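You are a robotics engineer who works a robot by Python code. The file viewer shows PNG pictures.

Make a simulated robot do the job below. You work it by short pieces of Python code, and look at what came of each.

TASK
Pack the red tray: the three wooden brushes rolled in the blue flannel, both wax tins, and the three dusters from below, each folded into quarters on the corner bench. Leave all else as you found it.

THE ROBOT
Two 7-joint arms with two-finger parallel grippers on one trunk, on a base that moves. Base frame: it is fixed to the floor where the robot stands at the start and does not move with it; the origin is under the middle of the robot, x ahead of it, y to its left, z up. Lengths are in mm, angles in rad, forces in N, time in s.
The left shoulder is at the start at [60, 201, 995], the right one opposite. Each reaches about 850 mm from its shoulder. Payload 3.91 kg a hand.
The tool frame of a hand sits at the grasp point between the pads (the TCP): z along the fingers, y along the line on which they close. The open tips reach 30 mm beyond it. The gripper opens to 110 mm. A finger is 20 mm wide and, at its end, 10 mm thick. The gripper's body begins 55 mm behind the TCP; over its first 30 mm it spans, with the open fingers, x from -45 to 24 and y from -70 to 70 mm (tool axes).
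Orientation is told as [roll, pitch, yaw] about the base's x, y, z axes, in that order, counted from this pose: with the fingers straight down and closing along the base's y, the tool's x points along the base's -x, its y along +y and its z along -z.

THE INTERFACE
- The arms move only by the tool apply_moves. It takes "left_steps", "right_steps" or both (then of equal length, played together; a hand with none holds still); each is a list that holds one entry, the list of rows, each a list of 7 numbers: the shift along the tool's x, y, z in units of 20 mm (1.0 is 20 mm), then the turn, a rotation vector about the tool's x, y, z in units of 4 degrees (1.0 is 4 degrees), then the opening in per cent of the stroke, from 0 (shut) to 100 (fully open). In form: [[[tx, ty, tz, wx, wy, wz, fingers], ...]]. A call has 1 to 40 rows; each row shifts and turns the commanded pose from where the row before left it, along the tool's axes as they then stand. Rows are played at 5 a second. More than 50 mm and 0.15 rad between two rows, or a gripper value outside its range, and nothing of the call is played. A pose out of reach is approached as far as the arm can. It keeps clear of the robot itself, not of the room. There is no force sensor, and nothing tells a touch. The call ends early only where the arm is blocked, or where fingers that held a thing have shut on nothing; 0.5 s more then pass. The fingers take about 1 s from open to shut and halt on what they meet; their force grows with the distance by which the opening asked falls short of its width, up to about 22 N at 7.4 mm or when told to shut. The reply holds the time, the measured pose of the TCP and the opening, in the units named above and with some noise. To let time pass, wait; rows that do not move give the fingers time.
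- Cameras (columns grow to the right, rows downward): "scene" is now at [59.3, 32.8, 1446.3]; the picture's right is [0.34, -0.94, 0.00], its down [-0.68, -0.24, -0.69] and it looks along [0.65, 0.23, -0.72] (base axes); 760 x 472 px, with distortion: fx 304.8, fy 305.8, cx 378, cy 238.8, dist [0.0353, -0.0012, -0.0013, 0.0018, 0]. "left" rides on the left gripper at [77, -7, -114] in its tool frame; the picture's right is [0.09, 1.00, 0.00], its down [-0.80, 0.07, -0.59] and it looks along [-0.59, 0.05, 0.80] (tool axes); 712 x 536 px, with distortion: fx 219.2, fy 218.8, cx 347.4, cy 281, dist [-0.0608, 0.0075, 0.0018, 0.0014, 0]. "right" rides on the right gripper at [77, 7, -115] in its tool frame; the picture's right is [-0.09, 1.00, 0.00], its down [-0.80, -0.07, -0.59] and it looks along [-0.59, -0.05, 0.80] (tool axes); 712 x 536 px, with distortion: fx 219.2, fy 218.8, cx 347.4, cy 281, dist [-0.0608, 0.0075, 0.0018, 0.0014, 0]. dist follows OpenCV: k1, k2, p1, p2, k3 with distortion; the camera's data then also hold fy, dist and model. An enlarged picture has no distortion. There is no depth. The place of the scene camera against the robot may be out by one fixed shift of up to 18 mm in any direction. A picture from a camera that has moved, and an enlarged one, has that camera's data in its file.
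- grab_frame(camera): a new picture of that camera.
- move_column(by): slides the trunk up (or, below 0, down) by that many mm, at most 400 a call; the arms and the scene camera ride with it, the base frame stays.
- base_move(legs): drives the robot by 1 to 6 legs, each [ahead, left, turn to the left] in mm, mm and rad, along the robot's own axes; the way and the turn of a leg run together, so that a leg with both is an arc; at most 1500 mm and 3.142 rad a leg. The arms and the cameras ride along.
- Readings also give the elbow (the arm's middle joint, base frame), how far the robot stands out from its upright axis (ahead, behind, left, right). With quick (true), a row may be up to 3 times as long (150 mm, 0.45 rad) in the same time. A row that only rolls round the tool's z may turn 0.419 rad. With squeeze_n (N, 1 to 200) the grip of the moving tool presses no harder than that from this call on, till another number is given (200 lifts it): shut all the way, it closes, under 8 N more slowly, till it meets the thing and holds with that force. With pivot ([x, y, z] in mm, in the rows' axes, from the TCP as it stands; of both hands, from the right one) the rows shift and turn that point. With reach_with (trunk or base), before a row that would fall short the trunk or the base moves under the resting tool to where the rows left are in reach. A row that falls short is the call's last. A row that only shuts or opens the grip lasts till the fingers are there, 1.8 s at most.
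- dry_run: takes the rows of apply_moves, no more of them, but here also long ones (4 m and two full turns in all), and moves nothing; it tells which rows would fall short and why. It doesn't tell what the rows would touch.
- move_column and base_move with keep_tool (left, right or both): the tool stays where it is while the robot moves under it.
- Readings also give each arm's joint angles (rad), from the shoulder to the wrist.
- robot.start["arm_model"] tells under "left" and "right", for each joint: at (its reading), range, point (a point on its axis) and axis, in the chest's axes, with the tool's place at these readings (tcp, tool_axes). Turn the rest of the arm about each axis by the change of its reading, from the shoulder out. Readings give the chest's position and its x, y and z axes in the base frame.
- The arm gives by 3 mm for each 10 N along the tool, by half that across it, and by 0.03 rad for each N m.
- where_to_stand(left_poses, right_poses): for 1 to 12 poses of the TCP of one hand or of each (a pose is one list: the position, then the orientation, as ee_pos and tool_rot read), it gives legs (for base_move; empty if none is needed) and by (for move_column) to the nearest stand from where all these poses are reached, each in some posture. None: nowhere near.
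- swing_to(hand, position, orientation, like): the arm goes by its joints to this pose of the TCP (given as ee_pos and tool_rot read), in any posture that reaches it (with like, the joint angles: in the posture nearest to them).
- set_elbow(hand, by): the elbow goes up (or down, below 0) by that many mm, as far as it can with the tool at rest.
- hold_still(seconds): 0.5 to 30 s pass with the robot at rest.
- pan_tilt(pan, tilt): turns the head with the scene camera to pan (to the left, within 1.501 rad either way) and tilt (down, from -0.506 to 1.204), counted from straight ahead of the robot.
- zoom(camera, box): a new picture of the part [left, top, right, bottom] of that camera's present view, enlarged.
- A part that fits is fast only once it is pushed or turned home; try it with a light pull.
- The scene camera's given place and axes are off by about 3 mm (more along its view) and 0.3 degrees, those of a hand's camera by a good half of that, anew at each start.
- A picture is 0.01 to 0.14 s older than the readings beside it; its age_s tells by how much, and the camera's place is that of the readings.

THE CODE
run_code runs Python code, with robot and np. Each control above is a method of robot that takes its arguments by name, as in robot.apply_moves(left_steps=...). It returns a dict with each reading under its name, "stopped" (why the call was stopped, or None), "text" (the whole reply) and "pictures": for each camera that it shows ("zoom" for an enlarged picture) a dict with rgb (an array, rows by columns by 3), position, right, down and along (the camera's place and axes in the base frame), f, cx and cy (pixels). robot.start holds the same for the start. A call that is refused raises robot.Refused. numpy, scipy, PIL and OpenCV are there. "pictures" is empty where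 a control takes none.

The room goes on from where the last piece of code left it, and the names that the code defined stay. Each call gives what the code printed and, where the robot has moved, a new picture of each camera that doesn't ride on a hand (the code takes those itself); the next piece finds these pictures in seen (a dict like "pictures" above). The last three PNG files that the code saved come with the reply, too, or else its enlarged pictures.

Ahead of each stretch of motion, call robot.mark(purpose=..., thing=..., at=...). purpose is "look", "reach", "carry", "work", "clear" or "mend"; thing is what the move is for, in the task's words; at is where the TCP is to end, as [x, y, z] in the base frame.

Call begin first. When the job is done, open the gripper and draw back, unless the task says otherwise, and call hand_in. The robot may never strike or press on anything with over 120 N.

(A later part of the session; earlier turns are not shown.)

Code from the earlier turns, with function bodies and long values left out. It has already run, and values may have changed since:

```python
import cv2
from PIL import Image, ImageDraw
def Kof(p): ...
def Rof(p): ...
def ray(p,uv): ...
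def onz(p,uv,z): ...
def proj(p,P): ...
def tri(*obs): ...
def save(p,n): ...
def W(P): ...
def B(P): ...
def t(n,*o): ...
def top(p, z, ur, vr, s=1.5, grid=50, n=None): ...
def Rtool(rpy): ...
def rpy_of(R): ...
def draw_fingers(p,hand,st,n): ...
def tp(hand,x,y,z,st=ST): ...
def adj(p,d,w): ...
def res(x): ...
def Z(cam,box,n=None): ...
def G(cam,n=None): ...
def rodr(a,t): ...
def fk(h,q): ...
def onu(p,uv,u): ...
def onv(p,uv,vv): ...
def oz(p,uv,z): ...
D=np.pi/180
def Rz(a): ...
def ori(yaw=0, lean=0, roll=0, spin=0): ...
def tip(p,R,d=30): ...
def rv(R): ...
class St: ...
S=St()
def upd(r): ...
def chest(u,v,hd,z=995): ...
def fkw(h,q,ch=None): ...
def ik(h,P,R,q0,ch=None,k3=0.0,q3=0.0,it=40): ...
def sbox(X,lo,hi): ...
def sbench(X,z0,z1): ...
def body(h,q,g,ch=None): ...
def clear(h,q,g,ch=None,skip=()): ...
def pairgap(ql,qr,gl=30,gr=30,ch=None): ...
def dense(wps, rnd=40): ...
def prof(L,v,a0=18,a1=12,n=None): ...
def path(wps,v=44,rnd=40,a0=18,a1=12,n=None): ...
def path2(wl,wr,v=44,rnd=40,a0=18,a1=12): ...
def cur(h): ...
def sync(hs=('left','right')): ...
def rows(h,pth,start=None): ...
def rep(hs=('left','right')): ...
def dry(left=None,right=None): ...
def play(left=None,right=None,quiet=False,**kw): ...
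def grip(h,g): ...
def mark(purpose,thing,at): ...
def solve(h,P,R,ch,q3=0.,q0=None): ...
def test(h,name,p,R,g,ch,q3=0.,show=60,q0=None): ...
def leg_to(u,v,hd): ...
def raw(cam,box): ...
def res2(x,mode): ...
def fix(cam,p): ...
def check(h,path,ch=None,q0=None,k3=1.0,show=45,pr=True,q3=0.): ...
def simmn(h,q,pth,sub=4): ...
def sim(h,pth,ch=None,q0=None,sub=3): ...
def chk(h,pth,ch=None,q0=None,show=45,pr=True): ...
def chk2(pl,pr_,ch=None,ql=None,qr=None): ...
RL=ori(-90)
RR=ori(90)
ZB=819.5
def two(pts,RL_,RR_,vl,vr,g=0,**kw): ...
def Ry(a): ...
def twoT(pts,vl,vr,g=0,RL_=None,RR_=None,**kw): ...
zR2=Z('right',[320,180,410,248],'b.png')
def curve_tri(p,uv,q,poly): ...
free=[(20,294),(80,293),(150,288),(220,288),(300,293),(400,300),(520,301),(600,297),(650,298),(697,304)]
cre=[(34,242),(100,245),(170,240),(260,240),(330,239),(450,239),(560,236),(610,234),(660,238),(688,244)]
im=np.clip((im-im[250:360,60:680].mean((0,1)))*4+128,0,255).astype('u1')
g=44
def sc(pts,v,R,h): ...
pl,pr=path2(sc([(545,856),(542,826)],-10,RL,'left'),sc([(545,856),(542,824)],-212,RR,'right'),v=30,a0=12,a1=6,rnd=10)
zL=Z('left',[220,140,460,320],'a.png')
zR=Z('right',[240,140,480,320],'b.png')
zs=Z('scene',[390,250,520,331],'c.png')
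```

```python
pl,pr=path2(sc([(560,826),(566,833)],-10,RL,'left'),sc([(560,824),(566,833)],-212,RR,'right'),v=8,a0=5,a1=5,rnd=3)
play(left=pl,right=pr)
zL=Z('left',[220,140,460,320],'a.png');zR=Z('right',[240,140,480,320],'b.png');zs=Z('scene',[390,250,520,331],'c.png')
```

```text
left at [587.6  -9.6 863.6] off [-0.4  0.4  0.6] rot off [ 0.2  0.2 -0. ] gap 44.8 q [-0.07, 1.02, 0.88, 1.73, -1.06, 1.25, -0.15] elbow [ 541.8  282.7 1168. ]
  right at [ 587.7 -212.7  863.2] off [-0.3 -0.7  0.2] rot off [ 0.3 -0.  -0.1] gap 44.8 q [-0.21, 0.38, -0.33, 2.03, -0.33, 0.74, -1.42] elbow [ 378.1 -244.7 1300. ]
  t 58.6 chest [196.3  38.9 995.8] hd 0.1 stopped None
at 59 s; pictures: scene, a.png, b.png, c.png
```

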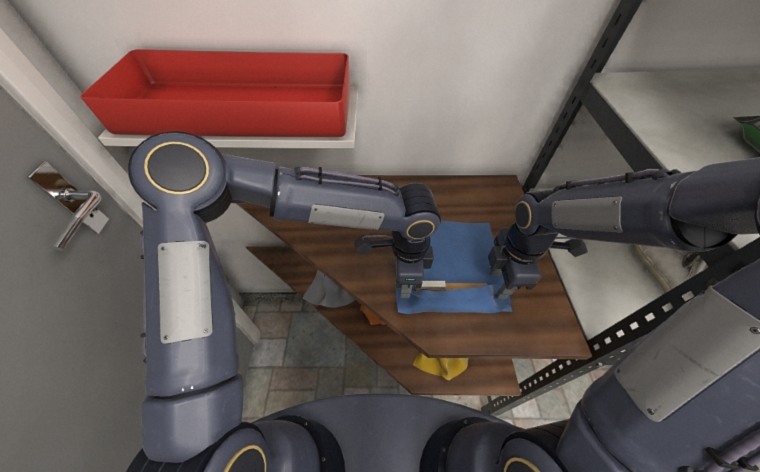

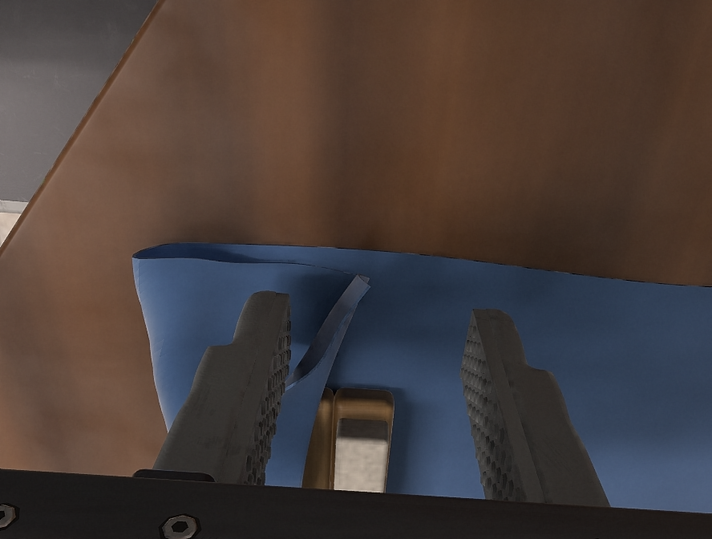

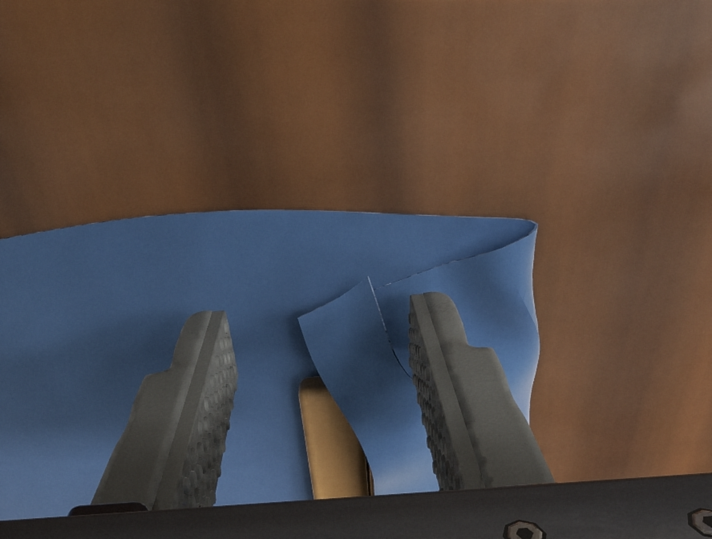

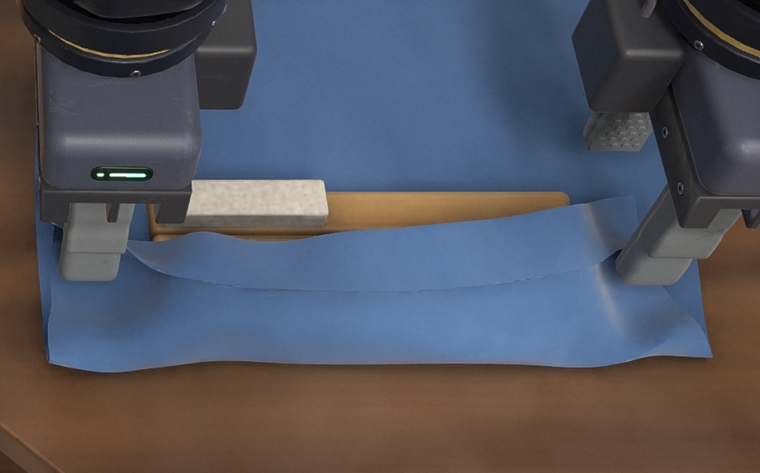

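```python
pl,pr=path2(sc([(577,837),(592,839),(608,836)],-10,RL,'left'),sc([(578,837),(592,844),(612,843)],-211,RR,'right'),v=10,a0=6,a1=6,rnd=5)
play(left=pl,right=pr)
zL=Z('left',[220,140,460,320],'a.png');zR=Z('right',[240,140,480,320],'b.png');zs=Z('scene',[390,250,520,331],'c.png')
```

```text
left at [629.9  -9.3 865.9] off [-0.1  0.7 -0.1] rot off [ 0.3  0.2 -0. ] gap 44.8 q [-0.06, 1.07, 0.87, 1.58, -1.06, 1.31, -0.27] elbow [ 549.4  280.1 1155. ]
  right at [ 633.4 -211.   873.2] off [-0.6 -0.   0.2] rot off [ 0.3 -0.  -0.1] gap 44.8 q [-0.19, 0.46, -0.3, 1.86, -0.29, 0.83, -1.45] elbow [ 402.2 -239.2 1290. ]
  t 60.3 chest [196.4  39.  995.2] hd 0.1 stopped None
at 60 s; pictures: scene, a.png, b.png, c.png
```

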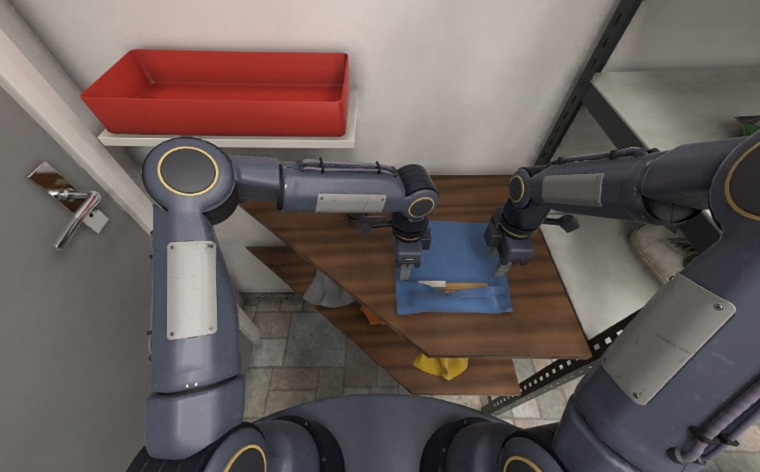

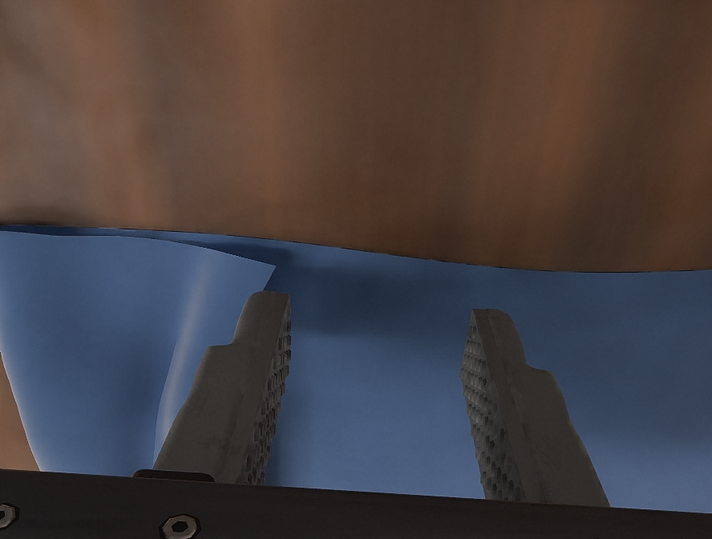

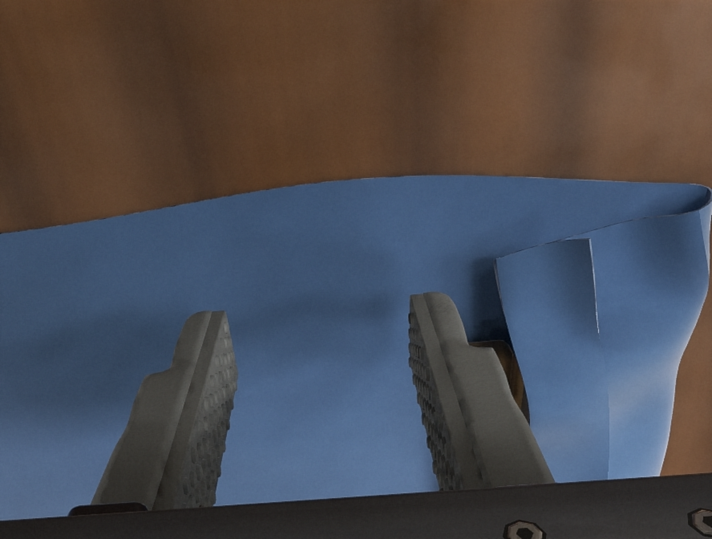

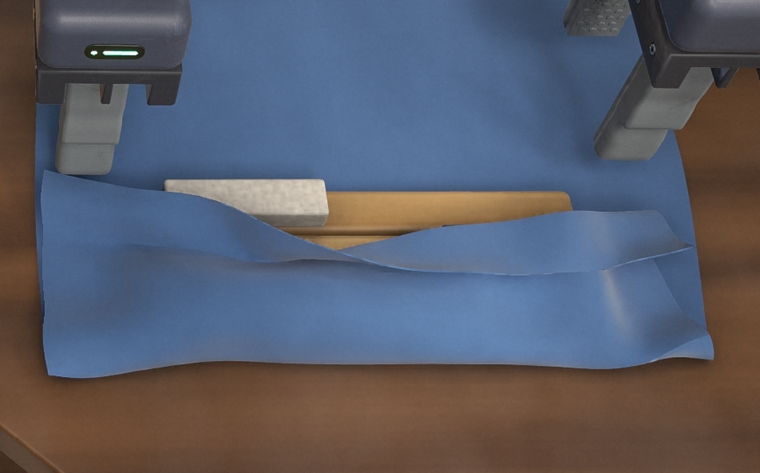

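```python
RR2=ori(58);nn=np.array([np.cos(-32*D),np.sin(-32*D),0])
def pf(u,v,z,R=RR2,n=nn): return (tip(np.array([u,v,z])+n*g/2,R),R,g)
RLf=Ry(-6)@RL
wl=[cur('left'),(tip([700,-10,850],RLf),RLf,36),(tip([735,-12,845],RLf),RLf,28)]
wr=[cur('right'),pf(600,-190,882),pf(555,-112,882),pf(555,-106,848)]
pl=path(wl,v=40);pr=path(wr,v=36,a1=7,rnd=20)
pr2=path([pr[-1],pf(578,-112,848),pf(586,-150,848),pf(592,-195,847),pf(596,-215,841),pf(612,-222,840)],v=14,a0=7,a1=8,rnd=8)
c,e=chk2(pl,pr+pr2)
if c>15:
    mark('mend','blue flannel',pr2[-1][0])
    play(left=pl,right=pr+pr2)
    zR=Z('right',[240,140,480,320],'b.png');zs=Z('scene',[390,250,520,331],'c.png')
```

```text
left n 24 err 0 q [-0.1, 1.16, 0.83, 1.25, -1.14, 1.34, -0.48] margin 0.66(j6) minq6 1.31 dq 0.09 elbow [ 562.6  257.1 1133.7] 
    [('fing/bench', 19, 0), ('fore/shelf', 36, 4)]
right n 24 err 0 q [-0.21, 0.47, -0.41, 1.86, -0.23, 0.81, -1.0] margin 0.58(j4) minq6 0.76 dq 0.10 elbow [ 404.3 -236.7 1289.7] 
    [('fing/bench', 20, 23)]
   pair (41, 'body', 'wrist', 13)
  left at [731.5 -11.4 874.7] off [-0.4  0.6 -0.1] rot off [ 0.   0.2 -0. ] gap 27.0 q [-0.11, 1.15, 0.81, 1.26, -1.13, 1.34, -0.48] elbow [ 559.7  257.5 1137. ]
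  right at [ 630.3 -234.5  869.8] off [-0.3 -0.8 -0.2] rot off [ 0.2  0.  -0.1] gap 44.8 q [-0.24, 0.46, -0.44, 1.86, -0.21, 0.81, -1.02] elbow [ 401.6 -231.6 1291. ]
  t 65.4 chest [196.7  38.9 995. ] hd 0.1 stopped None
at 65 s; pictures: scene, b.png, c.png
```

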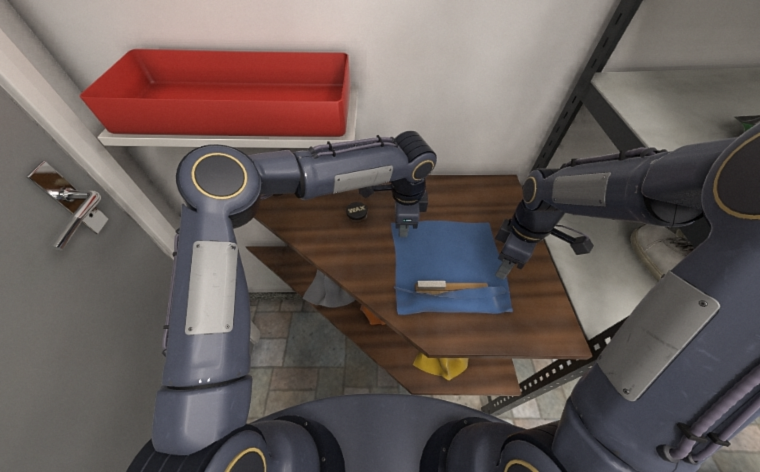

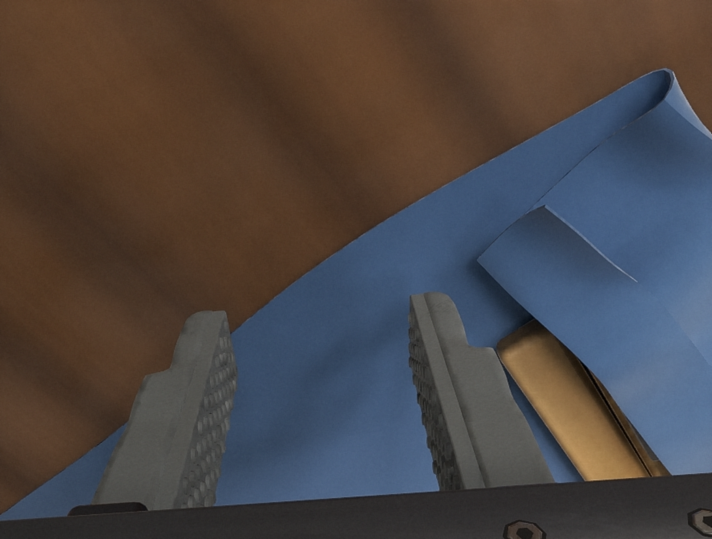

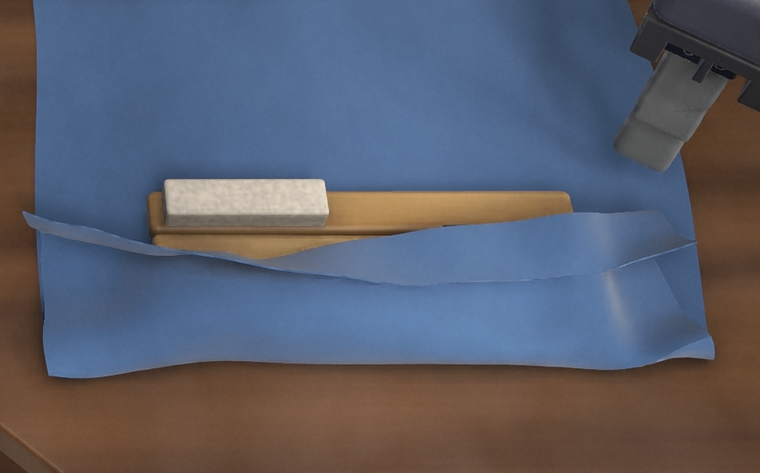

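```python
zL=Z('left',[0,170,240,350],'a.png');zR=Z('right',[330,130,630,355],'b.png')
R1=G('right','c.png')
```

```text
at 65 s; pictures: a.png, b.png, c.png
```

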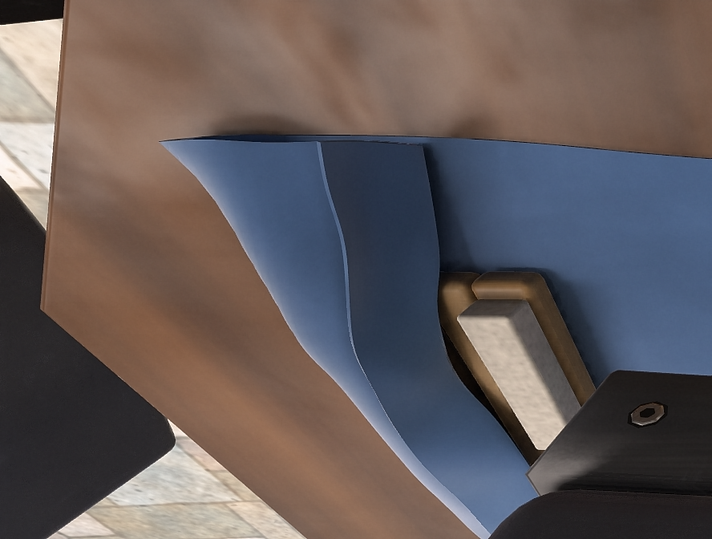

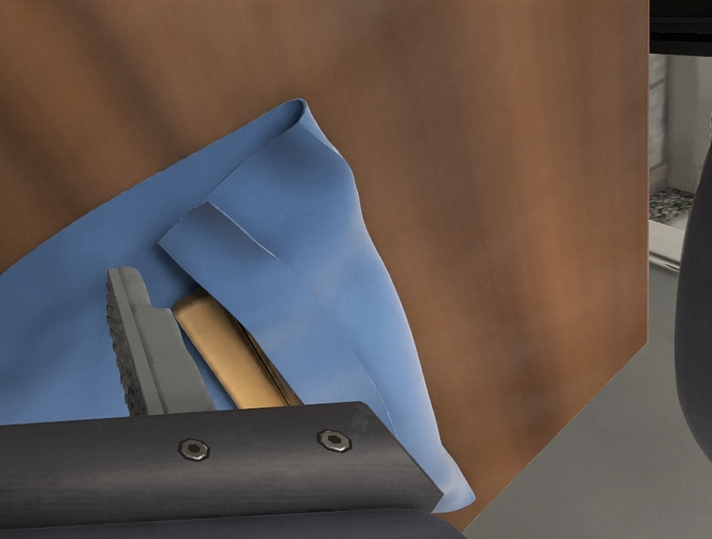

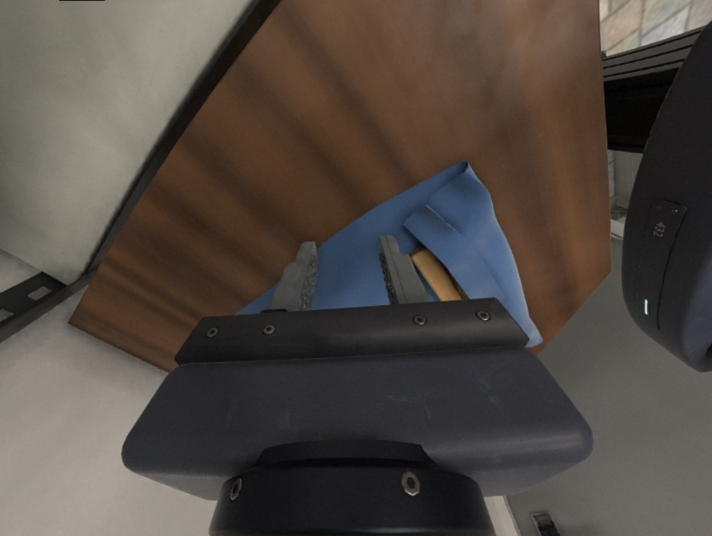

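```python
free=[(23,212),(60,224),(110,236),(150,247),(200,253),(250,262),(300,274),(380,284),(440,285),(520,277),(600,273),(650,255),(696,241)]
t('L corner',(zs,(23,212)),(zL,(318,142)))
for uv in [(333,210),(345,260),(351,330),(365,380),(385,415),(410,450),(445,490)]: print('L free',curve_tri(zL,uv,zs,free))
t('R corner',(zs,(696,241)),(zR,(209,202)))
for uv in [(240,226),(275,257),(320,305),(355,350),(378,390)]: print('R free',curve_tri(zR,uv,zs,free))
cre=[(275,260),(330,245),(400,233),(450,226),(520,214),(600,212),(655,211)]
for uv in [(159,244),(200,290),(245,330),(280,375)]: print('R crease',curve_tri(zR,uv,zs,cre))
```

```text
L corner [575.6  14.8 845.4] [0.3 0.3]
L free (array([569.5,  -2.6, 845.6]), np.float64(0.0639177144605514))
L free (array([565.3, -16.5, 846.5]), np.float64(0.028221435269235793))
L free (array([558.5, -37. , 850. ]), np.float64(0.0017324999355660777))
L free (array([554.8, -53.6, 852.2]), np.float64(0.048668568957642946))
L free (array([552. , -68.7, 851.5]), np.float64(0.05570732723583046))
L free (array([548.9, -86.9, 849.7]), np.float64(0.05774129607809701))
L free (array([ 547. , -111.1,  847.3]), np.float64(0.007979140366755295))
R corner [ 568.6 -229.6  840.6] [0.1 0.1]
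R free (array([ 564.3, -217. ,  841. ]), np.float64(0.04110337268694496))
R free (array([ 558.8, -197.9,  837.5]), np.float64(0.017733809625594982))
R free (array([ 553.6, -174.3,  842. ]), np.float64(0.035501187710983484))
R free (array([ 550.1, -150.3,  844.9]), np.float64(0.08551323437416679))
R free (array([ 548.2, -125.1,  844.6]), np.float64(0.03855762855654785))
R crease (array([ 587.6, -220.6,  827.7]), np.float64(0.07647124735727126))
R crease (array([ 584. , -199.2,  833.4]), np.float64(0.0078965859330656))
R crease (array([ 578.2, -181.1,  842.9]), np.float64(0.037782467291145753))
R crease (array([ 575.5, -152.6,  841.8]), np.float64(0.033780583702268684))
at 65 s; pictures: none, as the robot has not moved
```

```python
wl=[cur('left'),(tip([690,-8,868],RL),RL,30),(tip([576,3,868],RL),RL,36),(tip([575,3,829],RL),RL,36)]
wr=[cur('right'),(tip([615,-230,868],ori(70)),ori(70),55),(tip([587,-223,864],RR),RR,62),(tip([587,-223,826],RR),RR,62)]
pl=path(wl,v=36,rnd=18,a1=6);pr=path(wr,v=24,rnd=14,a1=6,n=len(pl))
c,e=chk2(pl,pr)
mark('mend','blue flannel',pl[-1][0])
play(left=pl,right=pr)
pr=[(tip([587,-223,z],RR),RR,gg) for z,gg in[(826,50),(826,40),(827,32),(829.5,24),(832,16),(833,12)]]
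pl=[(pl[-1][0],RL,gg) for gg in(32,28,24,20,16,12)]
play(left=pl,right=pr)
zL=Z('left',[220,140,460,320],'a.png');zR=Z('right',[240,140,480,320],'b.png');zs=Z('scene',[390,250,520,331],'c.png')
```

```text
left n 9 err 0 q [-0.04, 0.99, 0.87, 1.8, -1.06, 1.21, -0.13] margin 0.60(j6) minq6 1.21 dq 0.13 elbow [ 536.7  292.2 1174.5] 
    [('fing/bench', 10, 8), ('fore/shelf', 41, 0)]
right n 9 err 0 q [-0.19, 0.39, -0.35, 2.03, -0.33, 0.72, -1.45] margin 0.62(j4) minq6 0.72 dq 0.07 elbow [ 383.6 -247.3 1296.4] 
    [('fing/bench', 7, 8), ('cam/rack', 45, 3)]
   pair (118, 'fore', 'fore', 6)
  left at [574.1   3.2 859.1] off [-0.9  0.2  0.1] rot off [ 0.  0. -0.] gap 35.0 q [-0.04, 0.99, 0.88, 1.81, -1.06, 1.22, -0.12] elbow [ 536.2  294.1 1173. ]
  right at [ 586.3 -223.6  855.6] off [-0.7 -0.6 -0.4] rot off [ 0.2  0.3 -0.1] gap 60.0 q [-0.18, 0.39, -0.34, 2.04, -0.33, 0.72, -1.46] elbow [ 381.5 -246.9 1297. ]
  t 67.7 chest [196.2  38.9 995.8] hd 0.1 stopped None
  left at [574.2   3.1 859.9] off [-0.8  0.1  0.9] rot off [ 0.1  0.3 -0. ] gap 12.2 q [-0.04, 1.0, 0.88, 1.8, -1.06, 1.22, -0.13] elbow [ 537.2  293.8 1173. ]
  right at [ 586.2 -223.2  862.5] off [-0.8 -0.2 -0.5] rot off [ 0.3  0.2 -0.1] gap 11.8 q [-0.18, 0.37, -0.34, 2.03, -0.33, 0.74, -1.46] elbow [ 376.8 -248.5 1299. ]
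  t 69.4 chest [196.2  38.9 995.8] hd 0.1 stopped None
at 69 s; pictures: scene, a.png, b.png, c.png
```

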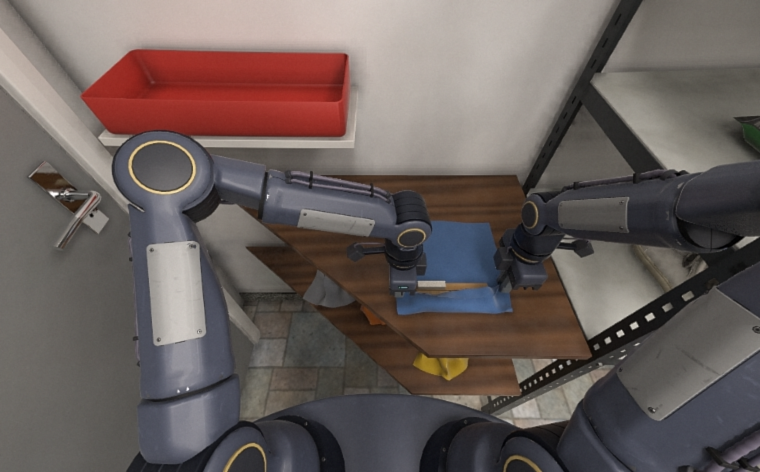

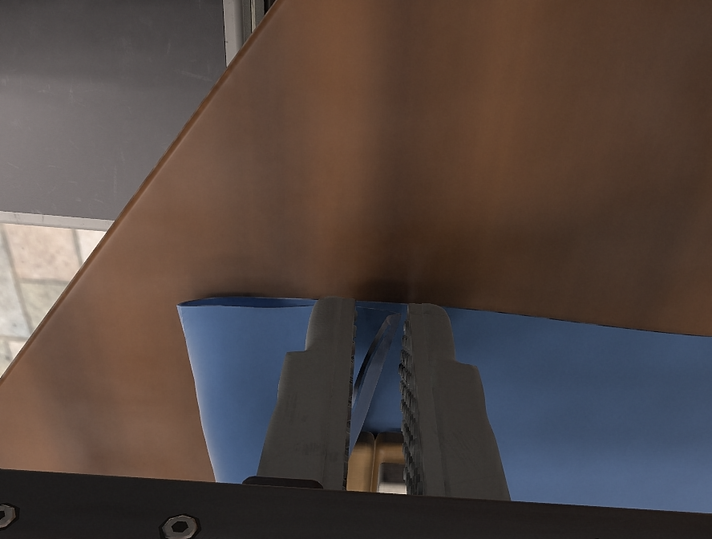

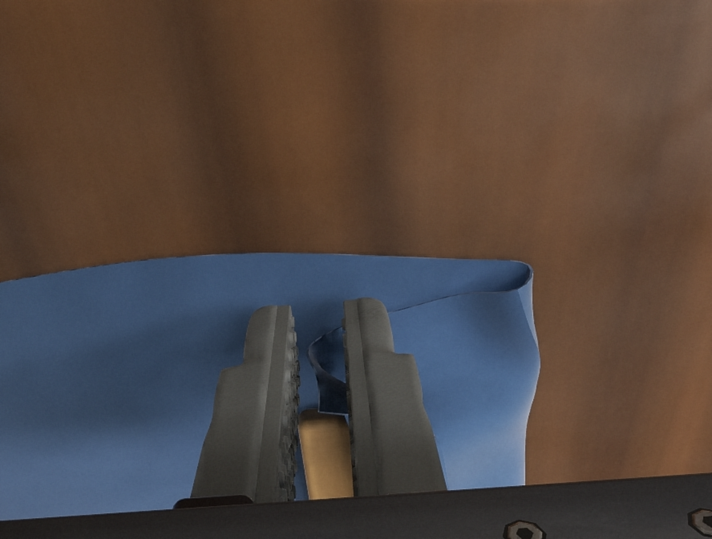

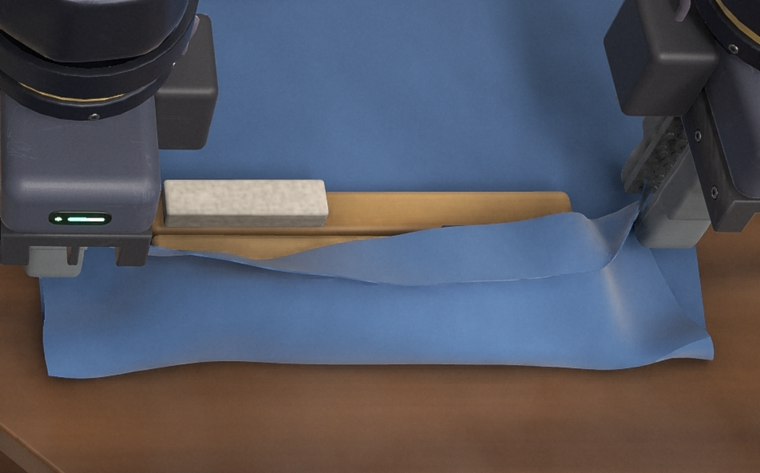

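```python
play(left=grip('left',0),right=grip('right',0))
mark('work','blue flannel',[615,3,875])
pts=[(580,860,8),(584,881,18),(597,866,32),(602,850,42)]
pl,pr=twoT(pts,4,-225,v=16,a0=8,a1=6,rnd=10)
c,e=chk2(pl,pr)
if c>10:
    play(left=pl,right=pr)
    zL=Z('left',[200,120,560,390],'a.png');zR=Z('right',[150,120,510,390],'b.png');zs=Z('scene',[390,250,520,331],'c.png')
```

```text
left at [573.8   3.6 859.3] off [-1.2  0.6  0.3] rot off [ 0.2 -0.2 -0. ] gap 1.9 q [-0.04, 0.99, 0.88, 1.81, -1.07, 1.22, -0.12] elbow [ 536.2  294.1 1174. ]
  right at [ 586.  -223.5  862.7] off [-1.  -0.5 -0.3] rot off [-0.2  0.3 -0.1] gap 1.5 q [-0.19, 0.37, -0.34, 2.03, -0.34, 0.74, -1.44] elbow [ 376.2 -247.2 1299. ]
  t 70.2 chest [196.2  38.9 995.8] hd 0.1 stopped None
left n 17 err 0 q [-0.03, 1.34, 0.92, 1.08, -0.62, 1.84, -0.57] margin 0.17(j6) minq6 1.24 dq 0.05 elbow [ 583.6  257.7 1070.5] 
    [('fore/shelf', -2, 16), ('fing/bench', 14, 0), ('fore/trayF', 20, 15), ('fore/trayR', 20, 15), ('wrist/shelf', 43, 13)]
right n 17 err 0 q [-0.08, 0.85, -0.3, 1.35, -0.17, 1.66, -1.59] margin 0.35(j6) minq6 0.78 dq 0.09 elbow [ 509.4 -219.6 1211.5] 
    [('fing/bench', 18, 0), ('cam/rack', 45, 4)]
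   pair (119, 'fore', 'fore', 0)
at 70 s; pictures: scene
```

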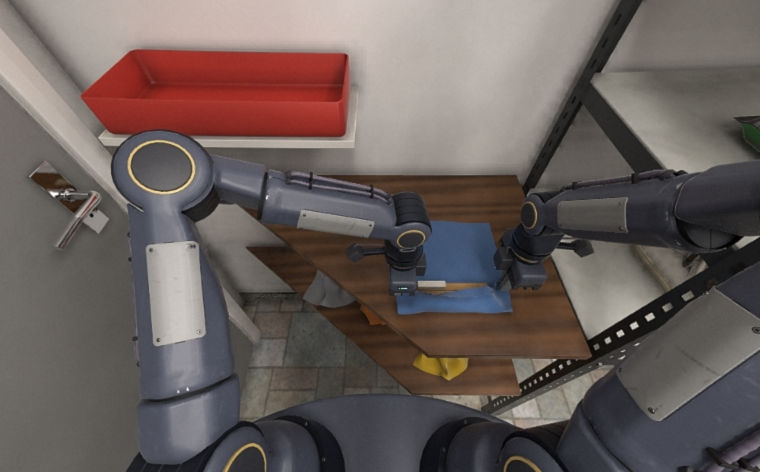

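```python
def elbow_q(h,by):
    q=S.q[h].copy();P,R,pts,_=fkw(h,q);z0=pts[3][2]
    for k in range(300):
        p,Rr,pts,ax=fkw(h,q);J=np.vstack([np.cross(ax,p-pts).T/300,ax.T]);n=np.linalg.svd(J)[2][-1]
        dz=(fkw(h,q+1e-3*n)[2][3][2]-pts[3][2])/1e-3;need=z0+by-pts[3][2]
        if abs(need)<1 or abs(dz)<5:break
        q,e=ik(h,P,R,q+n*np.clip(need/dz,-.03,.03))
    return q
qe=elbow_q('left',105);print(qe.round(2).tolist(),fkw('left',qe)[2][3])
c,e=chk2(pl,pr,ql=qe)
pl2,pr2=path2([pl[-1],(tip([700,-10,868],RL),RL,28),(tip([758,-10,821],RL),RL,28)],[pr[-1],(tip([700,-210,868],RR),RR,28),(tip([758,-210,821],RR),RR,28)])
chk2(pl2,pr2,ql=S.ql,qr=S.qr)
```

```text
[-0.71, 0.76, -0.06, 1.81, -0.33, 0.82, -0.66] [ 431.7  181.5 1278.1]
left n 17 err 0 q [-0.39, 1.15, 0.08, 1.08, -0.01, 1.71, -0.98] margin 0.30(j6) minq6 0.86 dq 0.08 elbow [ 540.1  175.8 1165.2] 
    [('fing/bench', 14, 0), ('fore/shelf', 15, 16), ('fore/trayF', 34, 16), ('fore/trayR', 34, 16), ('wrist/shelf', 43, 13)]
right n 17 err 0 q [-0.08, 0.85, -0.3, 1.35, -0.17, 1.66, -1.59] margin 0.35(j6) minq6 0.78 dq 0.09 elbow [ 509.4 -219.6 1211.5] 
    [('fing/bench', 18, 0), ('cam/rack', 45, 4)]
   pair (119, 'fore', 'fore', 0)
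left n 10 err 0 q [-0.5, 1.13, -0.05, 1.03, -0.29, 1.16, -0.96] margin 0.33(j6) minq6 1.14 dq 0.10 elbow [ 523.5  153.  1181.5] 
    [('fing/bench', 1, 9), ('fore/shelf', 17, 0), ('fore/trayF', 34, 0), ('fore/trayR', 34, 0), ('cam/shelf', 42, 6)]
right n 10 err 0 q [-0.11, 0.8, -0.27, 1.35, -0.19, 0.99, -1.54] margin 0.38(j6) minq6 0.99 dq 0.12 elbow [ 496.6 -218.6 1226.1] 
    [('fing/bench', 1, 9)]
   pair (92, 'fore', 'fore', 7)
at 70 s; pictures: none, as the robot has not moved
```

```python
mark('work','blue flannel',[615,3,875])
upd(robot.set_elbow(hand='left',by=105));rep(['left'])
pts=[(580,860,8),(584,881,18),(597,866,30),(602,850,38)]
pl,pr=twoT(pts,3,-226,v=16,a0=8,a1=6,rnd=10)
c,e=chk2(pl,pr)
if c>10:
    play(left=pl,right=pr)
    zL=Z('left',[200,120,560,390],'a.png');zR=Z('right',[150,120,510,390],'b.png');zs=Z('scene',[390,250,520,331],'c.png')
```

```text
left at [574.9   2.8 859.6] off [-0.1 -0.2  0.6] rot off [ 0.1 -0.2 -0.1] gap 1.9 q [-0.61, 0.76, 0.08, 1.8, -0.44, 0.85, -0.57] elbow [ 445.3  201.6 1270. ]
  t 71.9 chest [196.   38.8 994.7] hd 0.1 stopped None
left n 15 err 0 q [-0.35, 1.12, 0.2, 1.14, -0.12, 1.64, -0.91] margin 0.37(j6) minq6 0.89 dq 0.08 elbow [ 540.   194.  1169.8] 
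    [('fing/bench', 15, 0), ('fore/shelf', 19, 14), ('fore/trayF', 35, 14), ('fore/trayR', 35, 14), ('wrist/shelf', 45, 13)]
right n 15 err 0 q [-0.09, 0.8, -0.3, 1.4, -0.18, 1.59, -1.58] margin 0.42(j6) minq6 0.79 dq 0.09 elbow [ 497.5 -222.4 1222.9] 
    [('fing/bench', 18, 0), ('cam/rack', 44, 4)]
   pair (119, 'fore', 'fore', 0)
  left at [620.1   2.7 874.2] off [-0.3 -0.3  0.6] rot off [-0. -0. -0.] gap 1.9 q [-0.35, 1.11, 0.21, 1.15, -0.12, 1.64, -0.9] elbow [ 538.6  196.1 1171. ]
  right at [ 620.  -226.9  873.5] off [-0.4 -0.9 -0.1] rot off [ 0.2  0.1 -0.2] gap 1.5 q [-0.08, 0.79, -0.29, 1.41, -0.18, 1.59, -1.58] elbow [ 495.  -224.5 1225. ]
  t 75.4 chest [196.9  38.7 994.7] hd 0.1 stopped None
at 75 s; pictures: scene, a.png, b.png, c.png
```

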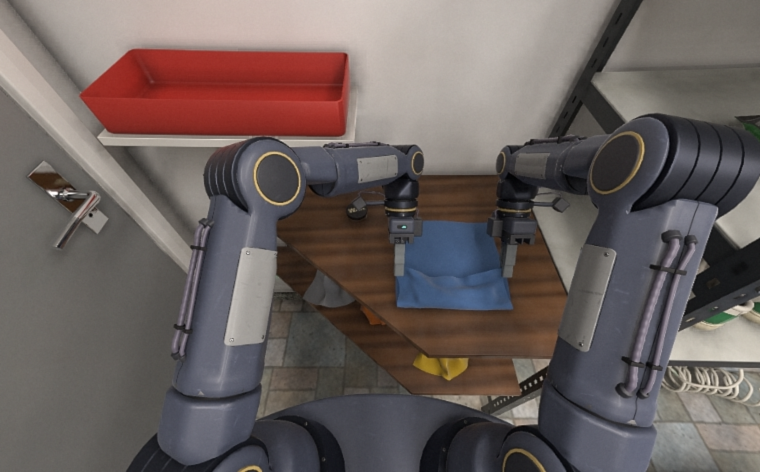

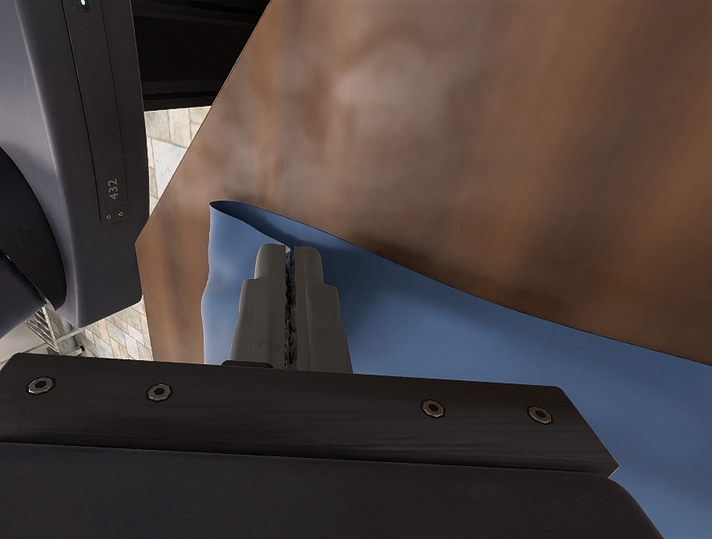

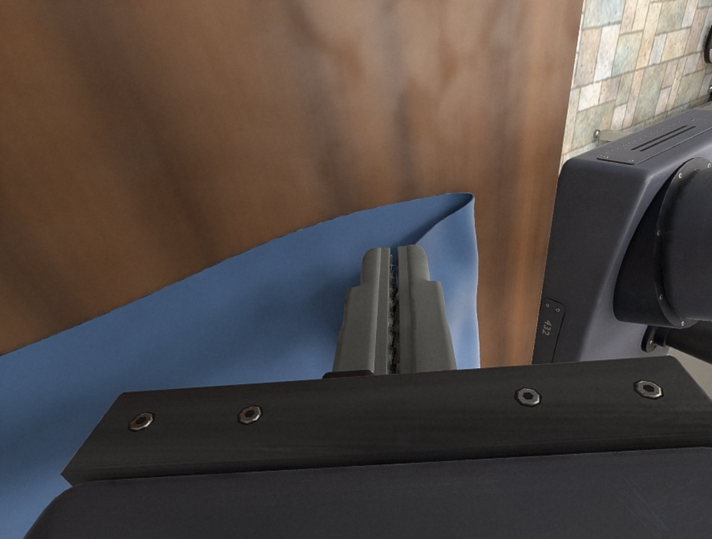

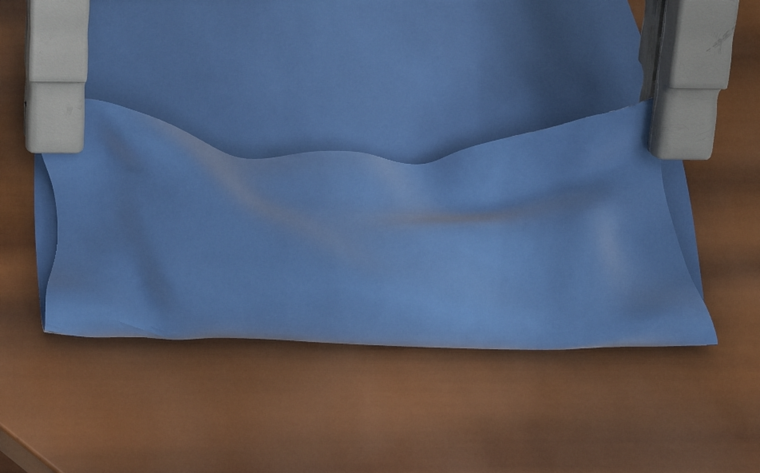

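```python
pl,pr=twoT([(602,838,38)],3,-226,a0=6,a1=6)
play(left=pl+[(pl[-1][0],pl[-1][1],14)],right=pr+[(pr[-1][0],pr[-1][1],14)],quiet=True)
zs=Z('scene',[370,205,530,331],'c.png')
print(oz(zs,(108,71),821))
```

```text
[768.6  52.2 821. ]
at 77 s; pictures: scene, c.png
```

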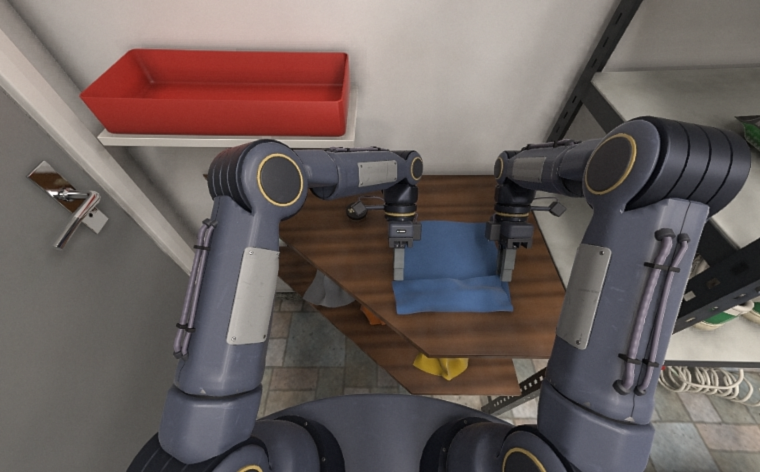

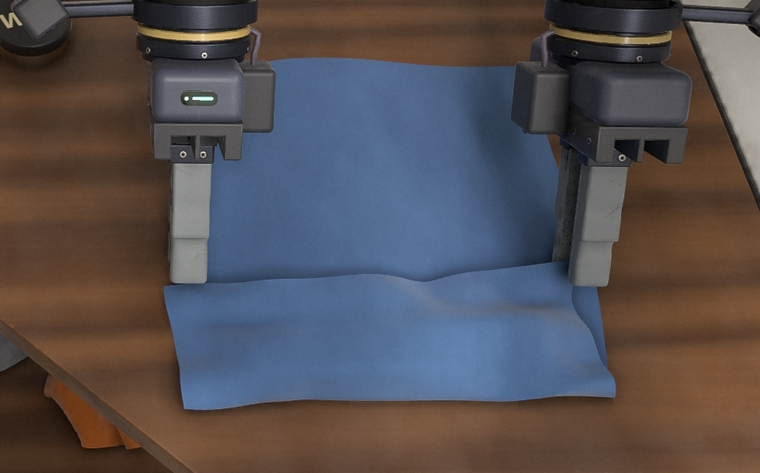

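```python
RLd=ori(-45);RRd=ori(45);g=28
cl=np.array([773,14.8]);cr=np.array([775.8,-237.8]);dl=np.array([-1,-1])/2**.5;dr=np.array([-1,1])/2**.5
gl=cl+dl*(6+g/2);gr=cr+dr*(6+g/2)
wl=[cur('left'),(tip([616,-2,858],Ry(34)@RL),Ry(34)@RL,14),(tip([700,-6,852],Ry(4)@ori(-60)),Ry(4)@ori(-60),24),(tip([*gl,838],RLd),RLd,g)]
wr=[cur('right'),(tip([616,-226,858],Ry(34)@RR),Ry(34)@RR,14),(tip([700,-224,852],Ry(4)@ori(60)),Ry(4)@ori(60),24),(tip([*gr,838],RRd),RRd,g)]
pl,pr=path2(wl,wr,v=36,a0=10,a1=9,rnd=25)
c,e=chk2(pl,pr)
if c>10:
    mark('reach','blue flannel',pl[-1][0]-[0,0,18])
    play(left=pl,right=pr)
    zL=Z('left',[220,140,460,320],'a.png');zR=Z('right',[240,140,480,320],'b.png');zs=Z('scene',[370,205,530,331],'c.png')
```

```text
left n 13 err 0 q [-0.51, 1.09, -0.09, 1.05, -0.25, 1.18, -0.21] margin 0.39(j6) minq6 1.18 dq 0.08 elbow [ 516.6  156.7 1192.6] 
    [('fing/bench', 16, 0), ('fore/shelf', 20, 0), ('fore/trayF', 37, 0), ('fore/trayR', 37, 0), ('wrist/shelf', 44, 3)]
right n 13 err 0 q [-0.19, 0.8, -0.43, 1.31, -0.05, 1.04, -0.87] margin 0.45(j6) minq6 1.04 dq 0.08 elbow [ 494.  -200.5 1231.8] 
    [('fing/bench', 16, 0), ('cam/rack', 42, 3)]
   pair (65, 'body', 'body', 11)
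  left at [758.    0.7 868.8] off [-0.8  0.   0.8] rot off [0.1 0.1 0. ] gap 28.9 q [-0.51, 1.08, -0.09, 1.06, -0.25, 1.18, -0.21] elbow [ 514.3  158.9 1195. ]
  right at [ 761.3 -224.8  867.6] off [-0.3 -1.2 -0.4] rot off [ 0.3  0.1 -0.1] gap 26.6 q [-0.19, 0.8, -0.44, 1.32, -0.04, 1.03, -0.88] elbow [ 492.  -199.2 1234. ]
  t 79.8 chest [197.   38.8 995.5] hd 0.1 stopped None
at 80 s; pictures: scene, a.png, b.png, c.png
```

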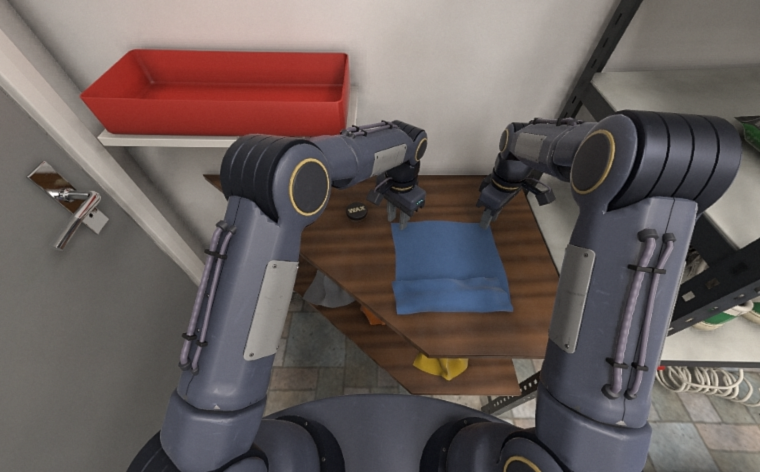

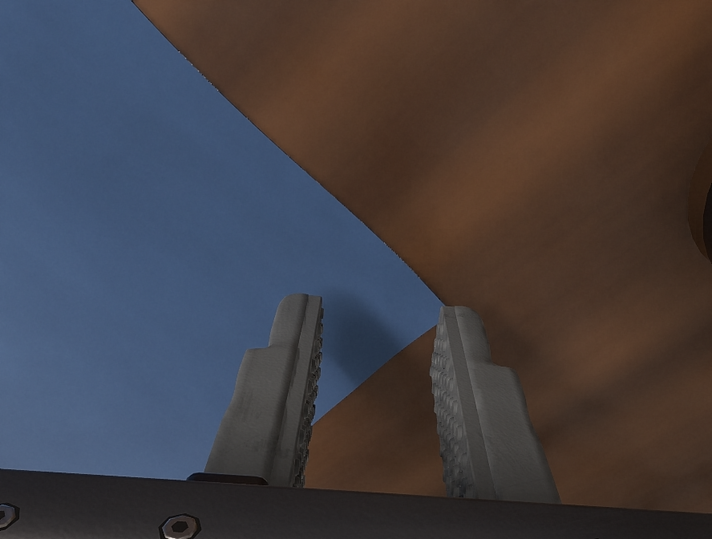

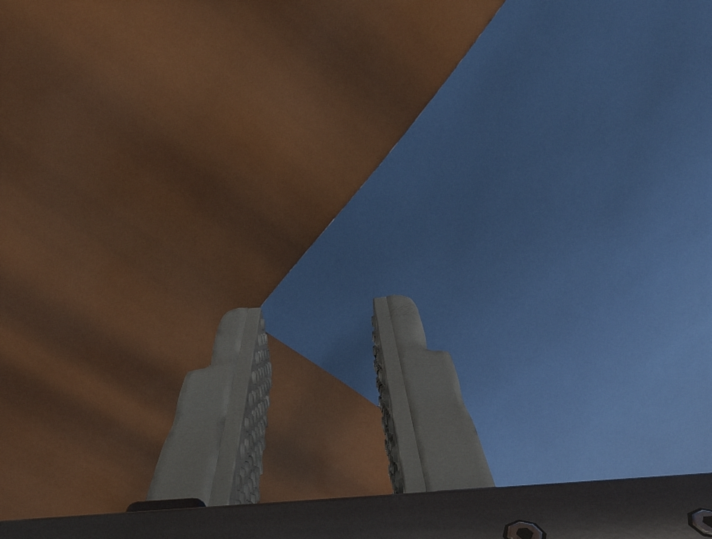

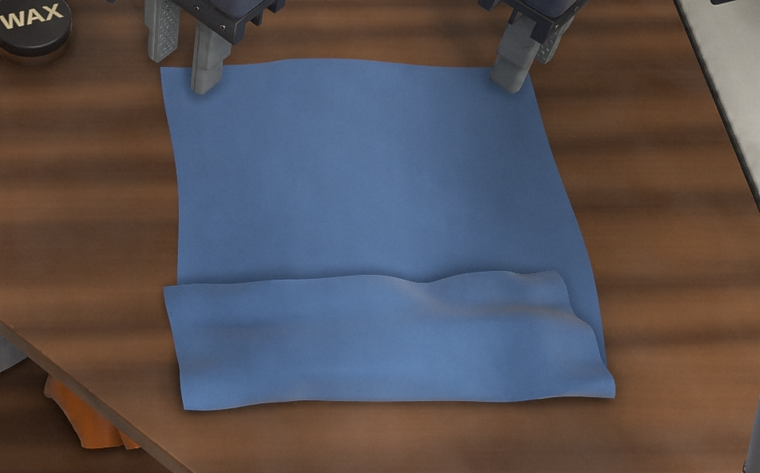

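```python
print(oz(zs,(161,67),821),oz(zL,(455,314),821),oz(zR,(253,319),821))
pl,pr=path2([cur('left'),(tip([*gl,819.3],RLd),RLd,g)],[cur('right'),(tip([*gr,819.3],RRd),RRd,g)],a0=9,a1=4)
play(left=pl,right=pr)
mark('work','blue flannel',pl[-1][0])
play(left=grip('left',0),right=grip('right',0))
zL=Z('left',[280,190,420,295],'a.png');zR=Z('right',[280,190,420,295],'b.png');zs=Z('scene',[370,205,530,331],'c.png')
```

```text
[773.2  15.7 821. ] [773.8  16.  821. ] [ 775.7 -236.6  821. ]
  left at [758.4   0.6 851.2] off [-0.4 -0.1  1.9] rot off [-0.1  0.1  0. ] gap 26.6 q [-0.5, 1.11, -0.09, 1.06, -0.26, 1.14, -0.21] elbow [ 518.7  156.4 1187. ]
  right at [ 761.3 -224.3  851.2] off [-0.4 -0.6  1.9] rot off [ 0.2  0.1 -0.1] gap 26.6 q [-0.18, 0.82, -0.44, 1.33, -0.04, 1.0, -0.88] elbow [ 498.3 -199.2 1227. ]
  t 81.3 chest [196.4  38.8 995.5] hd 0.1 stopped None
  left at [758.5   0.2 851.2] off [-0.4 -0.4  1.9] rot off [0.1 0.1 0.1] gap 1.9 q [-0.5, 1.11, -0.09, 1.06, -0.26, 1.14, -0.2] elbow [ 519.6  156.  1187. ]
  right at [ 761.5 -223.7  851.3] off [-0.2 -0.1  2. ] rot off [ 0.4 -0.  -0.1] gap 0.0 q [-0.18, 0.82, -0.43, 1.33, -0.03, 1.0, -0.88] elbow [ 498.3 -199.2 1227. ]
  t 86.5 chest [196.4  38.9 995.5] hd 0.1 stopped None
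at 87 s; pictures: scene, a.png, b.png, c.png
```

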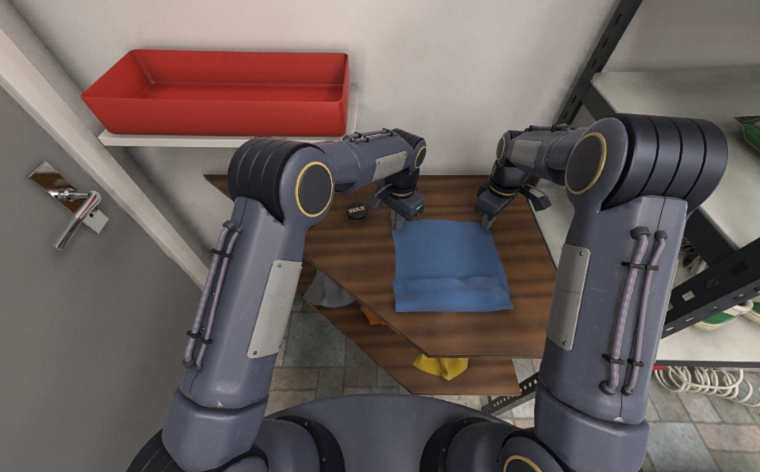

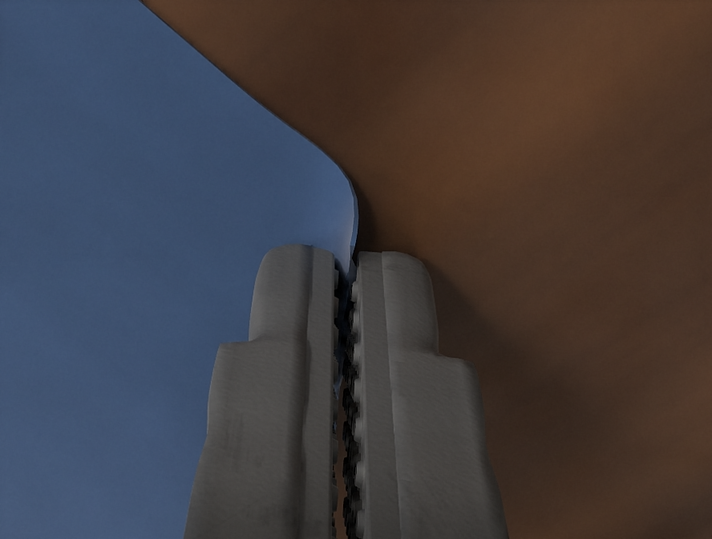

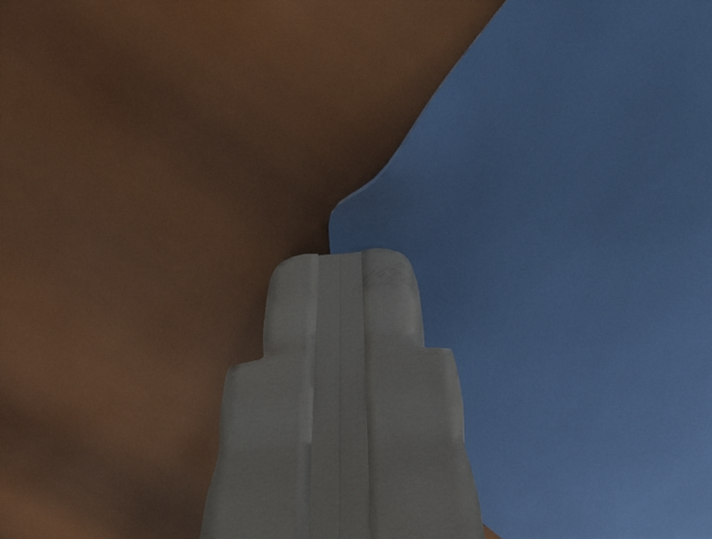

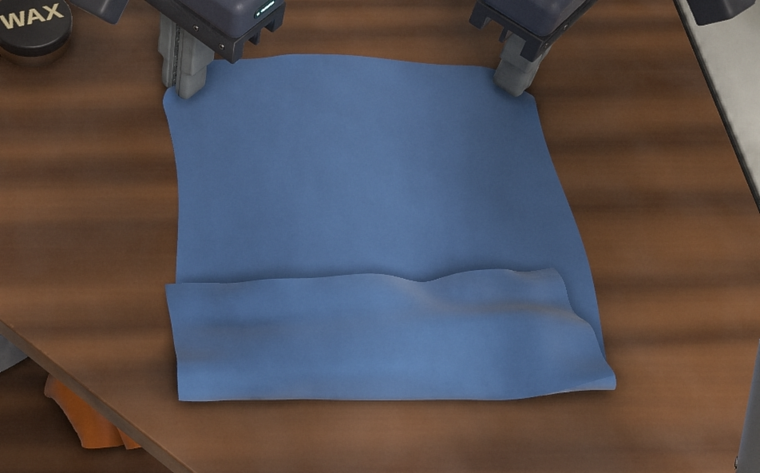

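```python
mark('mend','blue flannel',tip([*gr,834],RRd))
play(right=[(tip([*gr,826],RRd),RRd,0),(tip([*gr,834],RRd),RRd,20),(tip([*gr,836],RRd),RRd,40)])
zR=Z('right',[280,190,420,295],'b.png');zs=Z('scene',[450,205,520,248],'c.png')
```

```text
right at [ 760.9 -224.5  865.8] off [-0.7 -0.8 -0.2] rot off [ 0.2  0.  -0.1] gap 39.9 q [-0.19, 0.8, -0.44, 1.32, -0.04, 1.03, -0.88] elbow [ 493.  -199.5 1233. ]
  t 87.7 chest [196.7  38.8 995.5] hd 0.1 stopped None
at 88 s; pictures: scene, b.png, c.png
```

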